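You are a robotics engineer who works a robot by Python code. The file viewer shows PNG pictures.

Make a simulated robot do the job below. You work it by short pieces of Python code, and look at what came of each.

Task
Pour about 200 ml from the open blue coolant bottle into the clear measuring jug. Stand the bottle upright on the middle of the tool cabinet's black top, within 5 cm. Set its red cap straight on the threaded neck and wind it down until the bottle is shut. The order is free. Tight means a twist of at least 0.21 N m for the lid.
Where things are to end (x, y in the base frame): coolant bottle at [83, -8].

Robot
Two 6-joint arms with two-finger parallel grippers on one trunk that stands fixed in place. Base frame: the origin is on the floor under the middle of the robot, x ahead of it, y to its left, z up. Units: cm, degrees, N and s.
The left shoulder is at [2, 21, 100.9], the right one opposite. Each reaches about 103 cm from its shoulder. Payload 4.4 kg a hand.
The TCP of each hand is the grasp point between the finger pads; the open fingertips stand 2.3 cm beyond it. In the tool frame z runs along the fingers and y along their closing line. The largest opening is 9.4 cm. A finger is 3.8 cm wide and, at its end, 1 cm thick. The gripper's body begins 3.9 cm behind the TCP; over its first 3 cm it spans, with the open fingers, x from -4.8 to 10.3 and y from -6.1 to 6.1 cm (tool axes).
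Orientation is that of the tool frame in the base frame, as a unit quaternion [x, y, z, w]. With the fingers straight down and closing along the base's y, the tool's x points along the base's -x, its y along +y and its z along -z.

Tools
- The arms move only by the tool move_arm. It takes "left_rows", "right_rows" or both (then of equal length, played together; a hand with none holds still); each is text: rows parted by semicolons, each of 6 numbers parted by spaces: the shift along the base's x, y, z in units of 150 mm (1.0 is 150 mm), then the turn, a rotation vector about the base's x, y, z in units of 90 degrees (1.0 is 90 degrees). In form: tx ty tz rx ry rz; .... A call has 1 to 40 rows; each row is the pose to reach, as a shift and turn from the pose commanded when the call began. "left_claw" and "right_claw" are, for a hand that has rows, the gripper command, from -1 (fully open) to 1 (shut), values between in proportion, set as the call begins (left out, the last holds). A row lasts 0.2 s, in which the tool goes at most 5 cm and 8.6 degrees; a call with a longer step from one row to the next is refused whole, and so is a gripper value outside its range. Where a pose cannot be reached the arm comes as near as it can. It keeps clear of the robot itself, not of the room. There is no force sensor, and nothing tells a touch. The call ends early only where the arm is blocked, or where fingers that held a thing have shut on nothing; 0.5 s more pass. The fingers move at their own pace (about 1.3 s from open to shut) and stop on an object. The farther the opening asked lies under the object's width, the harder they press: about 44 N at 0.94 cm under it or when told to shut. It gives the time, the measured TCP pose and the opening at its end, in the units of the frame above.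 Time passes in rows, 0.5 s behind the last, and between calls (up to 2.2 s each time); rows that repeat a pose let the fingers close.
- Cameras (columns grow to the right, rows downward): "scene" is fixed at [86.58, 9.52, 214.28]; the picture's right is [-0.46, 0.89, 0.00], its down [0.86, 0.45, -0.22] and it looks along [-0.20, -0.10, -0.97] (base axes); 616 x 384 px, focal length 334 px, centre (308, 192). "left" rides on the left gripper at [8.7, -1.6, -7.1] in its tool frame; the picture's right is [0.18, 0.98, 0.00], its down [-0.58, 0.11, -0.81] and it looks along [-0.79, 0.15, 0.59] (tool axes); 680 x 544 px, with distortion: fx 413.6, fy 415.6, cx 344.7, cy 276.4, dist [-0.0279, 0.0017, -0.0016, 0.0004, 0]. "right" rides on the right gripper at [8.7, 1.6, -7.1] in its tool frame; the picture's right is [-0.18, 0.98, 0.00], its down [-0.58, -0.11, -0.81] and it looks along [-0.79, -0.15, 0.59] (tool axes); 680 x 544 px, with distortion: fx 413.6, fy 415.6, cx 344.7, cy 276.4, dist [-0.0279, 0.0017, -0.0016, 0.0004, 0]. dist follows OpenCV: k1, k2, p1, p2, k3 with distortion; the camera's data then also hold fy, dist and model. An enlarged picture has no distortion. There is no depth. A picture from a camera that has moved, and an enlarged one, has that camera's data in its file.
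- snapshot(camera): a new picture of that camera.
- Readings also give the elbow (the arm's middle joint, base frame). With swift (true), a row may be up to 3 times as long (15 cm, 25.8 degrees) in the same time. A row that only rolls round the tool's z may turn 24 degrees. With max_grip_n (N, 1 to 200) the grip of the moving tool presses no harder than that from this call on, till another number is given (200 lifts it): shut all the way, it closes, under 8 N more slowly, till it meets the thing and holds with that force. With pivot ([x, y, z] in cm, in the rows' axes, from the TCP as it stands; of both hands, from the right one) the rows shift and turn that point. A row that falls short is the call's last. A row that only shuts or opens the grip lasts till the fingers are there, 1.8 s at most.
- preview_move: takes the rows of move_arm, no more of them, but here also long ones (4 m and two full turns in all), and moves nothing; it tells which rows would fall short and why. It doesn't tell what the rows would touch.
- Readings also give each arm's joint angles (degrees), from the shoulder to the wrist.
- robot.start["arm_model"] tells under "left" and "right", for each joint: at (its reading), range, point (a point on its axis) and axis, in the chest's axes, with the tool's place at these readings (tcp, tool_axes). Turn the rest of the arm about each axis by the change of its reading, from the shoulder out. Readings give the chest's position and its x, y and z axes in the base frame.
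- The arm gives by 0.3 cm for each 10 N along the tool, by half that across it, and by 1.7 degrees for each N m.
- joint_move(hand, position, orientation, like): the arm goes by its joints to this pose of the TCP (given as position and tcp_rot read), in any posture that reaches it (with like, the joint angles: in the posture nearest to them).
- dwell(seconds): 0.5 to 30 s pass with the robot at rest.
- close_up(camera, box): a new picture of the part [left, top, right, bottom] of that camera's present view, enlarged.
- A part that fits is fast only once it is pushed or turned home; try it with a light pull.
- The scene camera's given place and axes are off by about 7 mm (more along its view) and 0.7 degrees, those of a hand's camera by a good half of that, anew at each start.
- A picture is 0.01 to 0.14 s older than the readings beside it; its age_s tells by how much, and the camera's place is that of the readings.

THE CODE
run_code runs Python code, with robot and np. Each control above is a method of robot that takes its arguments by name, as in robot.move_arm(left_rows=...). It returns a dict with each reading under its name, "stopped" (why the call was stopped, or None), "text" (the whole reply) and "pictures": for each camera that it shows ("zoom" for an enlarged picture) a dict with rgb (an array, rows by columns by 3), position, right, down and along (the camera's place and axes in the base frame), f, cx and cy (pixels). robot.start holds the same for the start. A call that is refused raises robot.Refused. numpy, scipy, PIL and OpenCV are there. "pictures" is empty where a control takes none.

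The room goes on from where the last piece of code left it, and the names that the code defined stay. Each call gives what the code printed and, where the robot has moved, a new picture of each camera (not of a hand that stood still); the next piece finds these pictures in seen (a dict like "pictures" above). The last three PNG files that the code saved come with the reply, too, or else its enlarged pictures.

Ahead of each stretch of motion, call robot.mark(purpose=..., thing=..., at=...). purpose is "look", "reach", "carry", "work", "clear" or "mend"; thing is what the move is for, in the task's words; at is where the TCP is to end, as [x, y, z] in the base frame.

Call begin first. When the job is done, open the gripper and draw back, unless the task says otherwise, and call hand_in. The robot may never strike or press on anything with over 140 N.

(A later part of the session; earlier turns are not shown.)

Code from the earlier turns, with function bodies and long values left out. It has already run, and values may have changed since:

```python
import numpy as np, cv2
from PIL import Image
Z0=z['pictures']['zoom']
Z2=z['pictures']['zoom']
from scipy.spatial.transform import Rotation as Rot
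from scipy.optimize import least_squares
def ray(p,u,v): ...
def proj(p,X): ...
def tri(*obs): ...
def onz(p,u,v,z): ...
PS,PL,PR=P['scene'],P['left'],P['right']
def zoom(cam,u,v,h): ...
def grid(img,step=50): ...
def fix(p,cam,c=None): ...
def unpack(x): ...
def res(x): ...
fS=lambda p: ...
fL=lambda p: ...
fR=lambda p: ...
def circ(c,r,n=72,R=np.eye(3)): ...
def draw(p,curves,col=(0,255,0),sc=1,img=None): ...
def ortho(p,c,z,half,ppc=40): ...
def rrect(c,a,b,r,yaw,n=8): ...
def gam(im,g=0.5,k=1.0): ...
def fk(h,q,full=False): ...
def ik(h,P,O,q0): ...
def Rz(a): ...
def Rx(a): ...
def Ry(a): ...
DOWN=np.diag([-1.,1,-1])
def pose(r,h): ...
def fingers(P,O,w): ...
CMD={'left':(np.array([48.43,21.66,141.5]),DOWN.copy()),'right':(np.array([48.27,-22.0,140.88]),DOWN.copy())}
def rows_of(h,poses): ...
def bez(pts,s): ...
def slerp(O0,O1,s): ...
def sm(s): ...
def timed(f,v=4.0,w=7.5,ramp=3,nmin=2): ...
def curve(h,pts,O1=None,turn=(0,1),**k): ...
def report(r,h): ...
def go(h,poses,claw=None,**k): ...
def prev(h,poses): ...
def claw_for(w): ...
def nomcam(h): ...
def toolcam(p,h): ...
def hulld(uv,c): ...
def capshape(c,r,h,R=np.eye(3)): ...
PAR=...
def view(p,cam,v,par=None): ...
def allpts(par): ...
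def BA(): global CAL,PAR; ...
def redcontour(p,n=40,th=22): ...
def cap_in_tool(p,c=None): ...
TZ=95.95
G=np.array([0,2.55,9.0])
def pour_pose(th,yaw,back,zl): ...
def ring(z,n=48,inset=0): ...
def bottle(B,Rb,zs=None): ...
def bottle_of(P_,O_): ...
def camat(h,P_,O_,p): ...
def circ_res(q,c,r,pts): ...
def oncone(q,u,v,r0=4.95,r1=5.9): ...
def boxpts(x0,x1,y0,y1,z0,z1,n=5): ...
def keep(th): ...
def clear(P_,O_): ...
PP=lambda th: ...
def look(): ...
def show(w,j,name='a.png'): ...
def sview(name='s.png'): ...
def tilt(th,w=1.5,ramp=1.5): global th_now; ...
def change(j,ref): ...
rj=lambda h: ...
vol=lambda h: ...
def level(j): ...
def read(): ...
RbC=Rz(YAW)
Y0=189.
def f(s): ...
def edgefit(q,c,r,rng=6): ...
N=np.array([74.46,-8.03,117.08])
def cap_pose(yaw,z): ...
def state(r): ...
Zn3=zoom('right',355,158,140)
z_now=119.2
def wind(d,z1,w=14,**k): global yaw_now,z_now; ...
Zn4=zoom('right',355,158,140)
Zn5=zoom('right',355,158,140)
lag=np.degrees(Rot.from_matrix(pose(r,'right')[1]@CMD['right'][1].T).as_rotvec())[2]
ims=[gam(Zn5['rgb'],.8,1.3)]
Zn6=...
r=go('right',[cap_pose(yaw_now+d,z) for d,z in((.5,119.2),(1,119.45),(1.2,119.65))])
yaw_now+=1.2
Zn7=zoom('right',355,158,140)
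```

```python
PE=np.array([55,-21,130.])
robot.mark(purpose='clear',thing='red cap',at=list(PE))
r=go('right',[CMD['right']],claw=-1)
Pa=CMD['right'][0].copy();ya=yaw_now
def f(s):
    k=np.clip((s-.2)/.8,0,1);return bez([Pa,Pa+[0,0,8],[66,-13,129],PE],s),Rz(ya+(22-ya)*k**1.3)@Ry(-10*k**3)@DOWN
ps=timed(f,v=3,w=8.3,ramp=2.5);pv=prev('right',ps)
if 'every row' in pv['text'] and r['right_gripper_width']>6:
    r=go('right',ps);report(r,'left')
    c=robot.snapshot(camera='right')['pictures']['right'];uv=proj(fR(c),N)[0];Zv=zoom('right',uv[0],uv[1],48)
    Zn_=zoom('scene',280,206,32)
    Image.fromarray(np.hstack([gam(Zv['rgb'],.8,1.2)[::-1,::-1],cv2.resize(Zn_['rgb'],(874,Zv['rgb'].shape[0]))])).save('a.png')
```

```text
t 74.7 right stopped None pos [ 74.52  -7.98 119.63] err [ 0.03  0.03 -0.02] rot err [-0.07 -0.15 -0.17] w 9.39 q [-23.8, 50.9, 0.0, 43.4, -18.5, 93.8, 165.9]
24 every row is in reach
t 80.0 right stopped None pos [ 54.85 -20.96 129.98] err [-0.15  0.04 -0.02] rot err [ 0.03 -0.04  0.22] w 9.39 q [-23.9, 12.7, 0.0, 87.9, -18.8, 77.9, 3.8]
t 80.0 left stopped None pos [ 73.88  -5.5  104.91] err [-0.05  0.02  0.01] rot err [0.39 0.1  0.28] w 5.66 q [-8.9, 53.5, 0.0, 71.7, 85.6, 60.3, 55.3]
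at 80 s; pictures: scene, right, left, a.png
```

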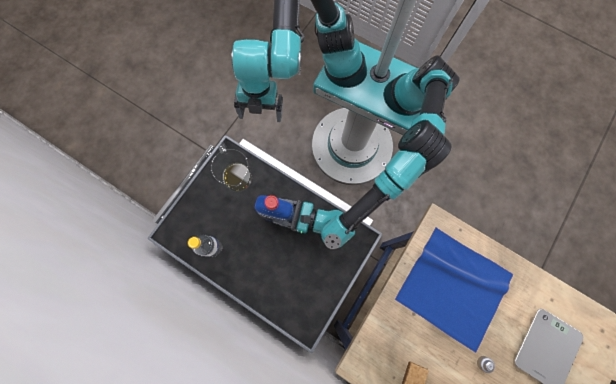

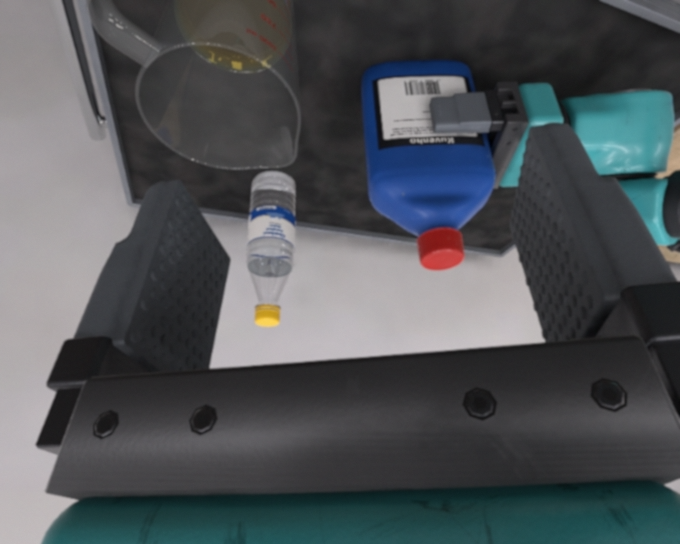

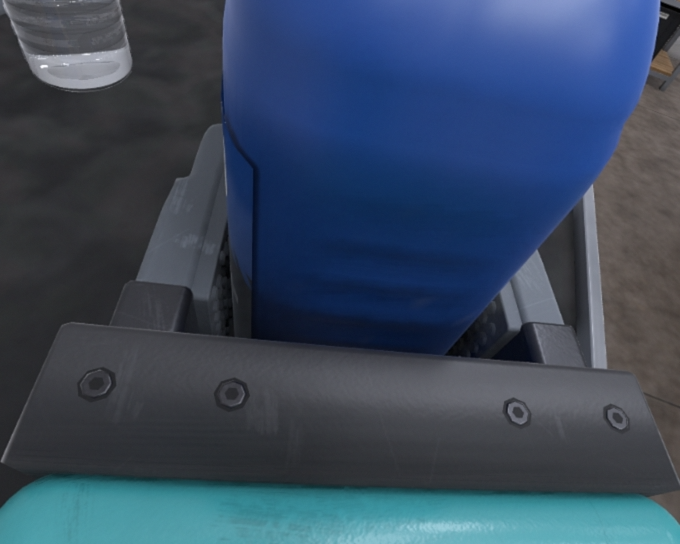

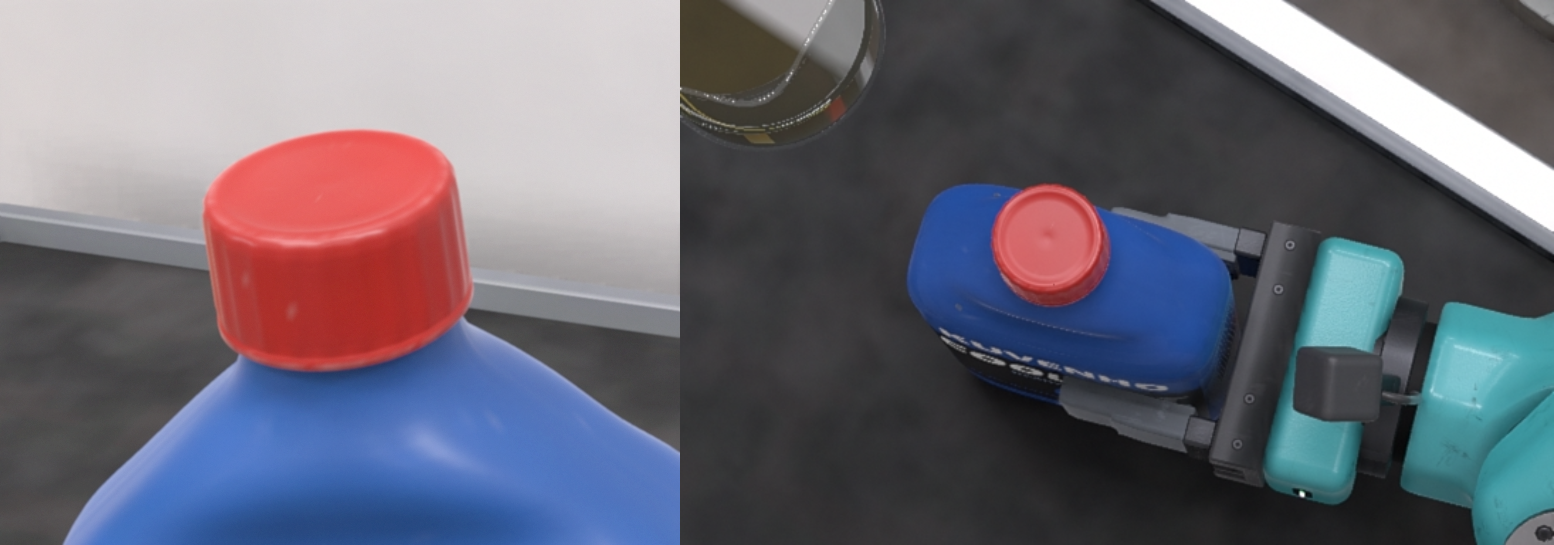

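```python
ca,cb=redcontour(Zv),redcontour(Zn_)
def rs(x):
    sh=capshape(x[:3],*PAR['capd'],R=Rx(x[3])@Ry(x[4]));return np.r_[hulld(proj(fR(Zv),sh),ca),hulld(proj(fS(Zn_),sh)+x[5:7],cb),x[5:7]/3]
s=least_squares(rs,[*N[:2],118.7,0,0,0,0],loss='soft_l1');print('cap top, tilt',s.x)
BF=np.array([83.1,-8.0,TZ]);PF=BF+RbC@G-[0,0,.05];Pa=CMD['left'][0]
ps=curve('left',[Pa+[0,0,3],PF+[0,0,3],PF],v=1.4,ramp=3);pv=prev('left',ps)
if 'every row' in pv['text'] and np.hypot(*s.x[3:5])<3:
    robot.mark(purpose='carry',thing='blue coolant bottle',at=list(np.round(PF,1)))
    r=go('left',ps)
```

```text
cap top, tilt [ 74.37  -8.09 118.66  -0.22   0.03   1.78   0.45]
11 every row is in reach
t 82.7 left stopped None pos [ 82.61  -5.52 104.92] err [ 0.08 -0.    0.02] rot err [ 0.29 -0.02  0.15] w 5.66 q [-8.6, 63.8, 0.0, 47.8, 78.2, 62.5, 70.5]
at 83 s; pictures: scene, left
```

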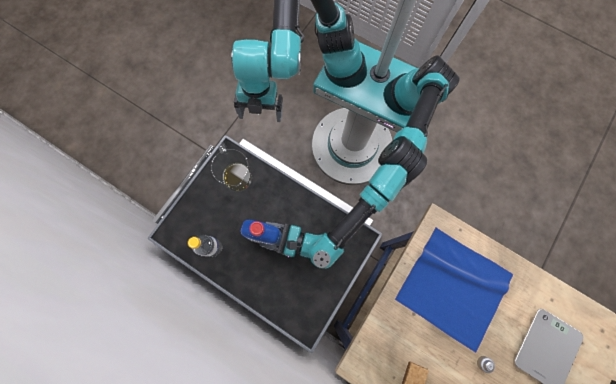

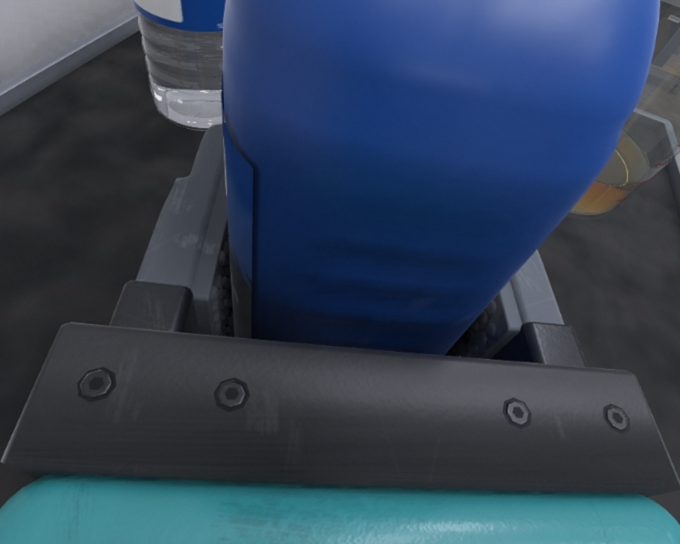

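```python
back=RbC@[0,1,0];PEl=PF+back*20+[-3,0,10]
robot.mark(purpose='clear',thing='blue coolant bottle',at=list(np.round(PEl,1)))
r=go('left',[CMD['left']],claw=-1)
ps=curve('left',[PF+back*10,PF+back*16+[0,0,2],PEl],v=3.2,ramp=3);pv=prev('left',ps)
if 'every row' in pv['text'] and r['left_gripper_width']>8.5:
    r=go('left',ps)
c=robot.snapshot(camera='right')['pictures']['right'];top=np.r_[BF[:2],118.66]
uv=proj(fR(c),top)[0];Zv=zoom('right',uv[0],uv[1],48);uv=proj(fS(PS),top)[0];Zn_=zoom('scene',uv[0],uv[1],32)
ca,cb=redcontour(Zv),redcontour(Zn_);s=least_squares(rs,[*top,0,0,0,0],loss='soft_l1');print('cap top, tilt',s.x)
Ze=robot.close_up(camera='scene',box=[140,120,400,360])['pictures']['zoom'];Zj=robot.close_up(camera='scene',box=[195,135,265,205])['pictures']['zoom']
Image.fromarray(gam(np.vstack([np.hstack([Z0['rgb'],Ze['rgb']]),np.hstack([Z2['rgb'],Zj['rgb']])]),.8,1.2)).save('a.png')
Zr=robot.close_up(camera='right',box=[165,0,315,120])['pictures']['zoom']
Image.fromarray(np.hstack([gam(c['rgb'],.8,1.1)[::-1,::-1],gam(Zr['rgb'],.9,1.8)[::-1,::-1]])).save('b.png')
```

```text
t 83.4 left stopped None pos [ 82.55  -5.61 104.86] err [ 0.02 -0.09 -0.04] rot err [ 0.24 -0.09 -0.03] w 9.36 q [-8.6, 63.9, 0.0, 47.8, 78.3, 62.6, 70.3]
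11 every row is in reach
t 86.0 left stopped None pos [ 74.93  14.08 114.78] err [-0.1   0.11 -0.12] rot err [ 0.18 -0.04  0.26] w 9.36 q [2.4, 43.1, 0.0, 65.8, 74.4, 73.2, 70.6]
cap top, tilt [ 83.15  -8.09 118.63  -0.29   0.02   2.    -1.41]
Traceback (most recent call last):
  File "code41", line 14, in <module>
    Image.fromarray(np.hstack([gam(c['rgb'],.8,1.1)[::-1,::-1],gam(Zr['rgb'],.9,1.8)[::-1,::-1]])).save('b.png')
                    ~~~~~~~~~^^^^^^^^^^^^^^^^^^^^^^^^^^^^^^^^^^^^^^^^^^^^^^^^^^^^^^^^^^^^^^^^^^^^
ValueError: all the input array dimensions except for the concatenation axis must match exactly, but along dimension 0, the array at index 0 has size 544 and the array at index 1 has size 545
at 86 s; pictures: scene, left, a.png
```

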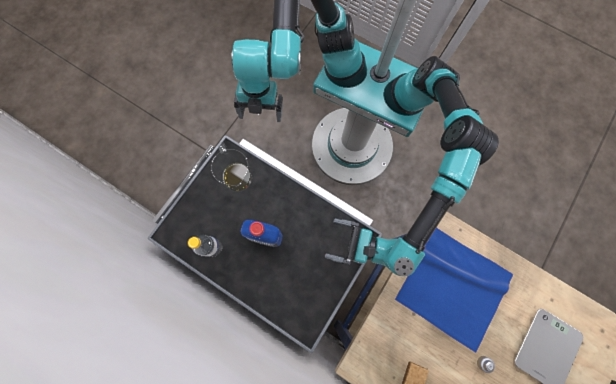

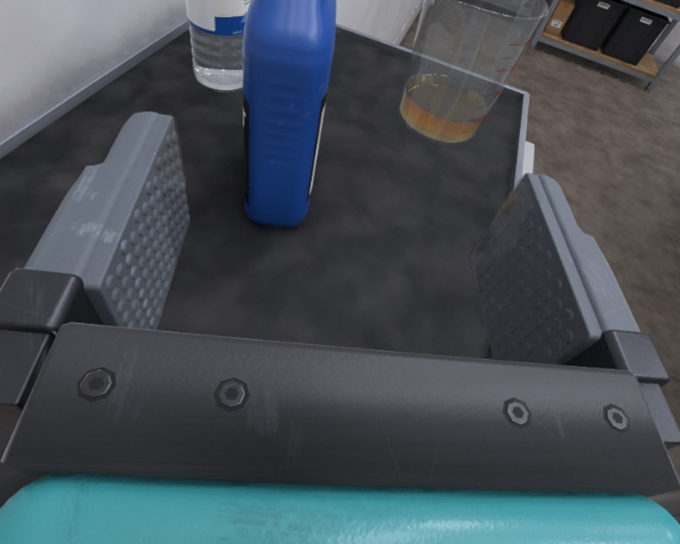

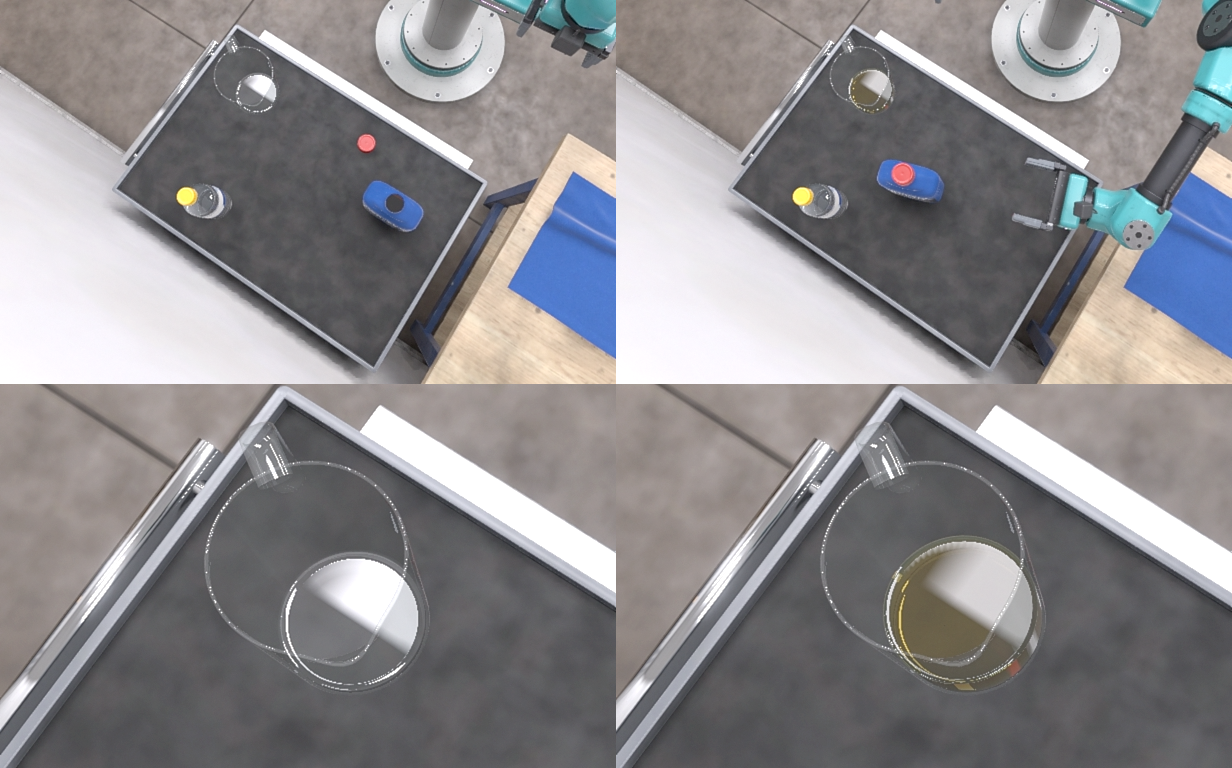

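```python
Zl=zoom('left',465,92,56);q=fL(Zl);q['rgb']=gam(q['rgb'],.9,1.7)
Image.fromarray(cv2.resize(q['rgb'],None,fx=1.7,fy=1.7,interpolation=cv2.INTER_CUBIC)).save('a.png')
Image.fromarray(gam(c['rgb'],.8,1.1)[::-1,::-1]).save('b.png')
```

```text
at 86 s; pictures: a.png, b.png
```

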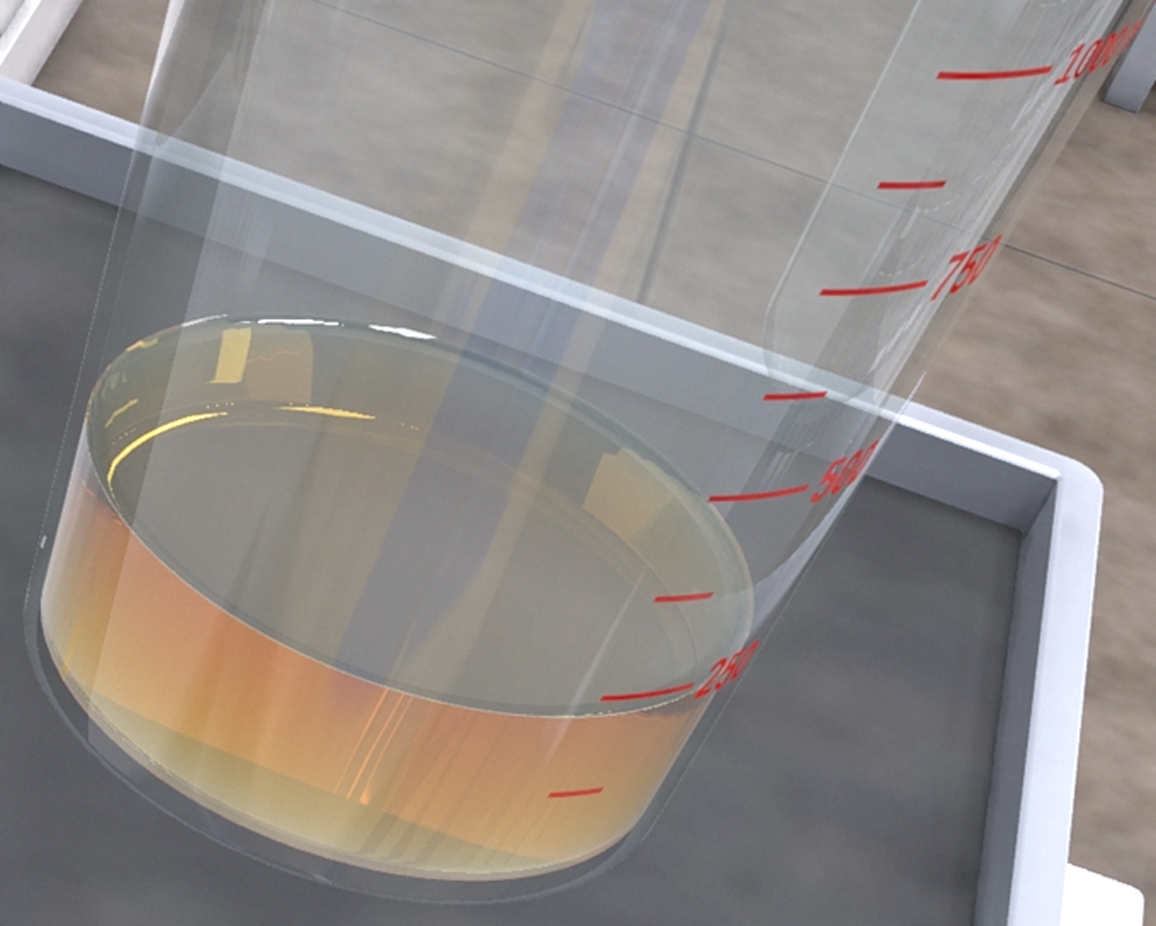

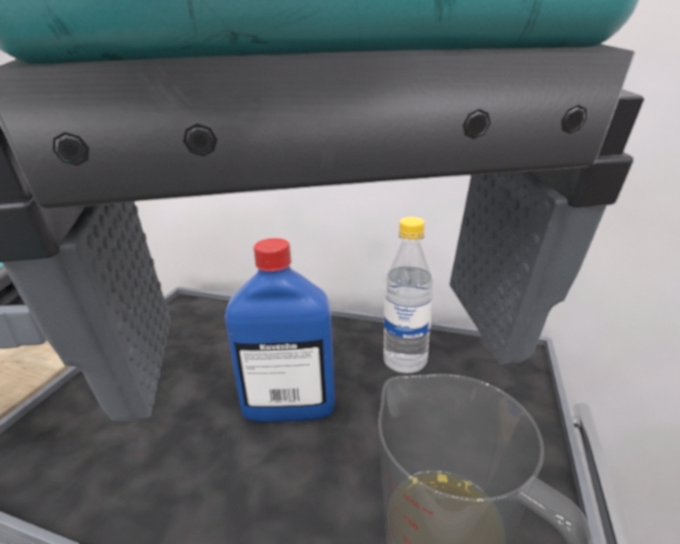

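Request:
hand_in()

```text
Handed in.
```

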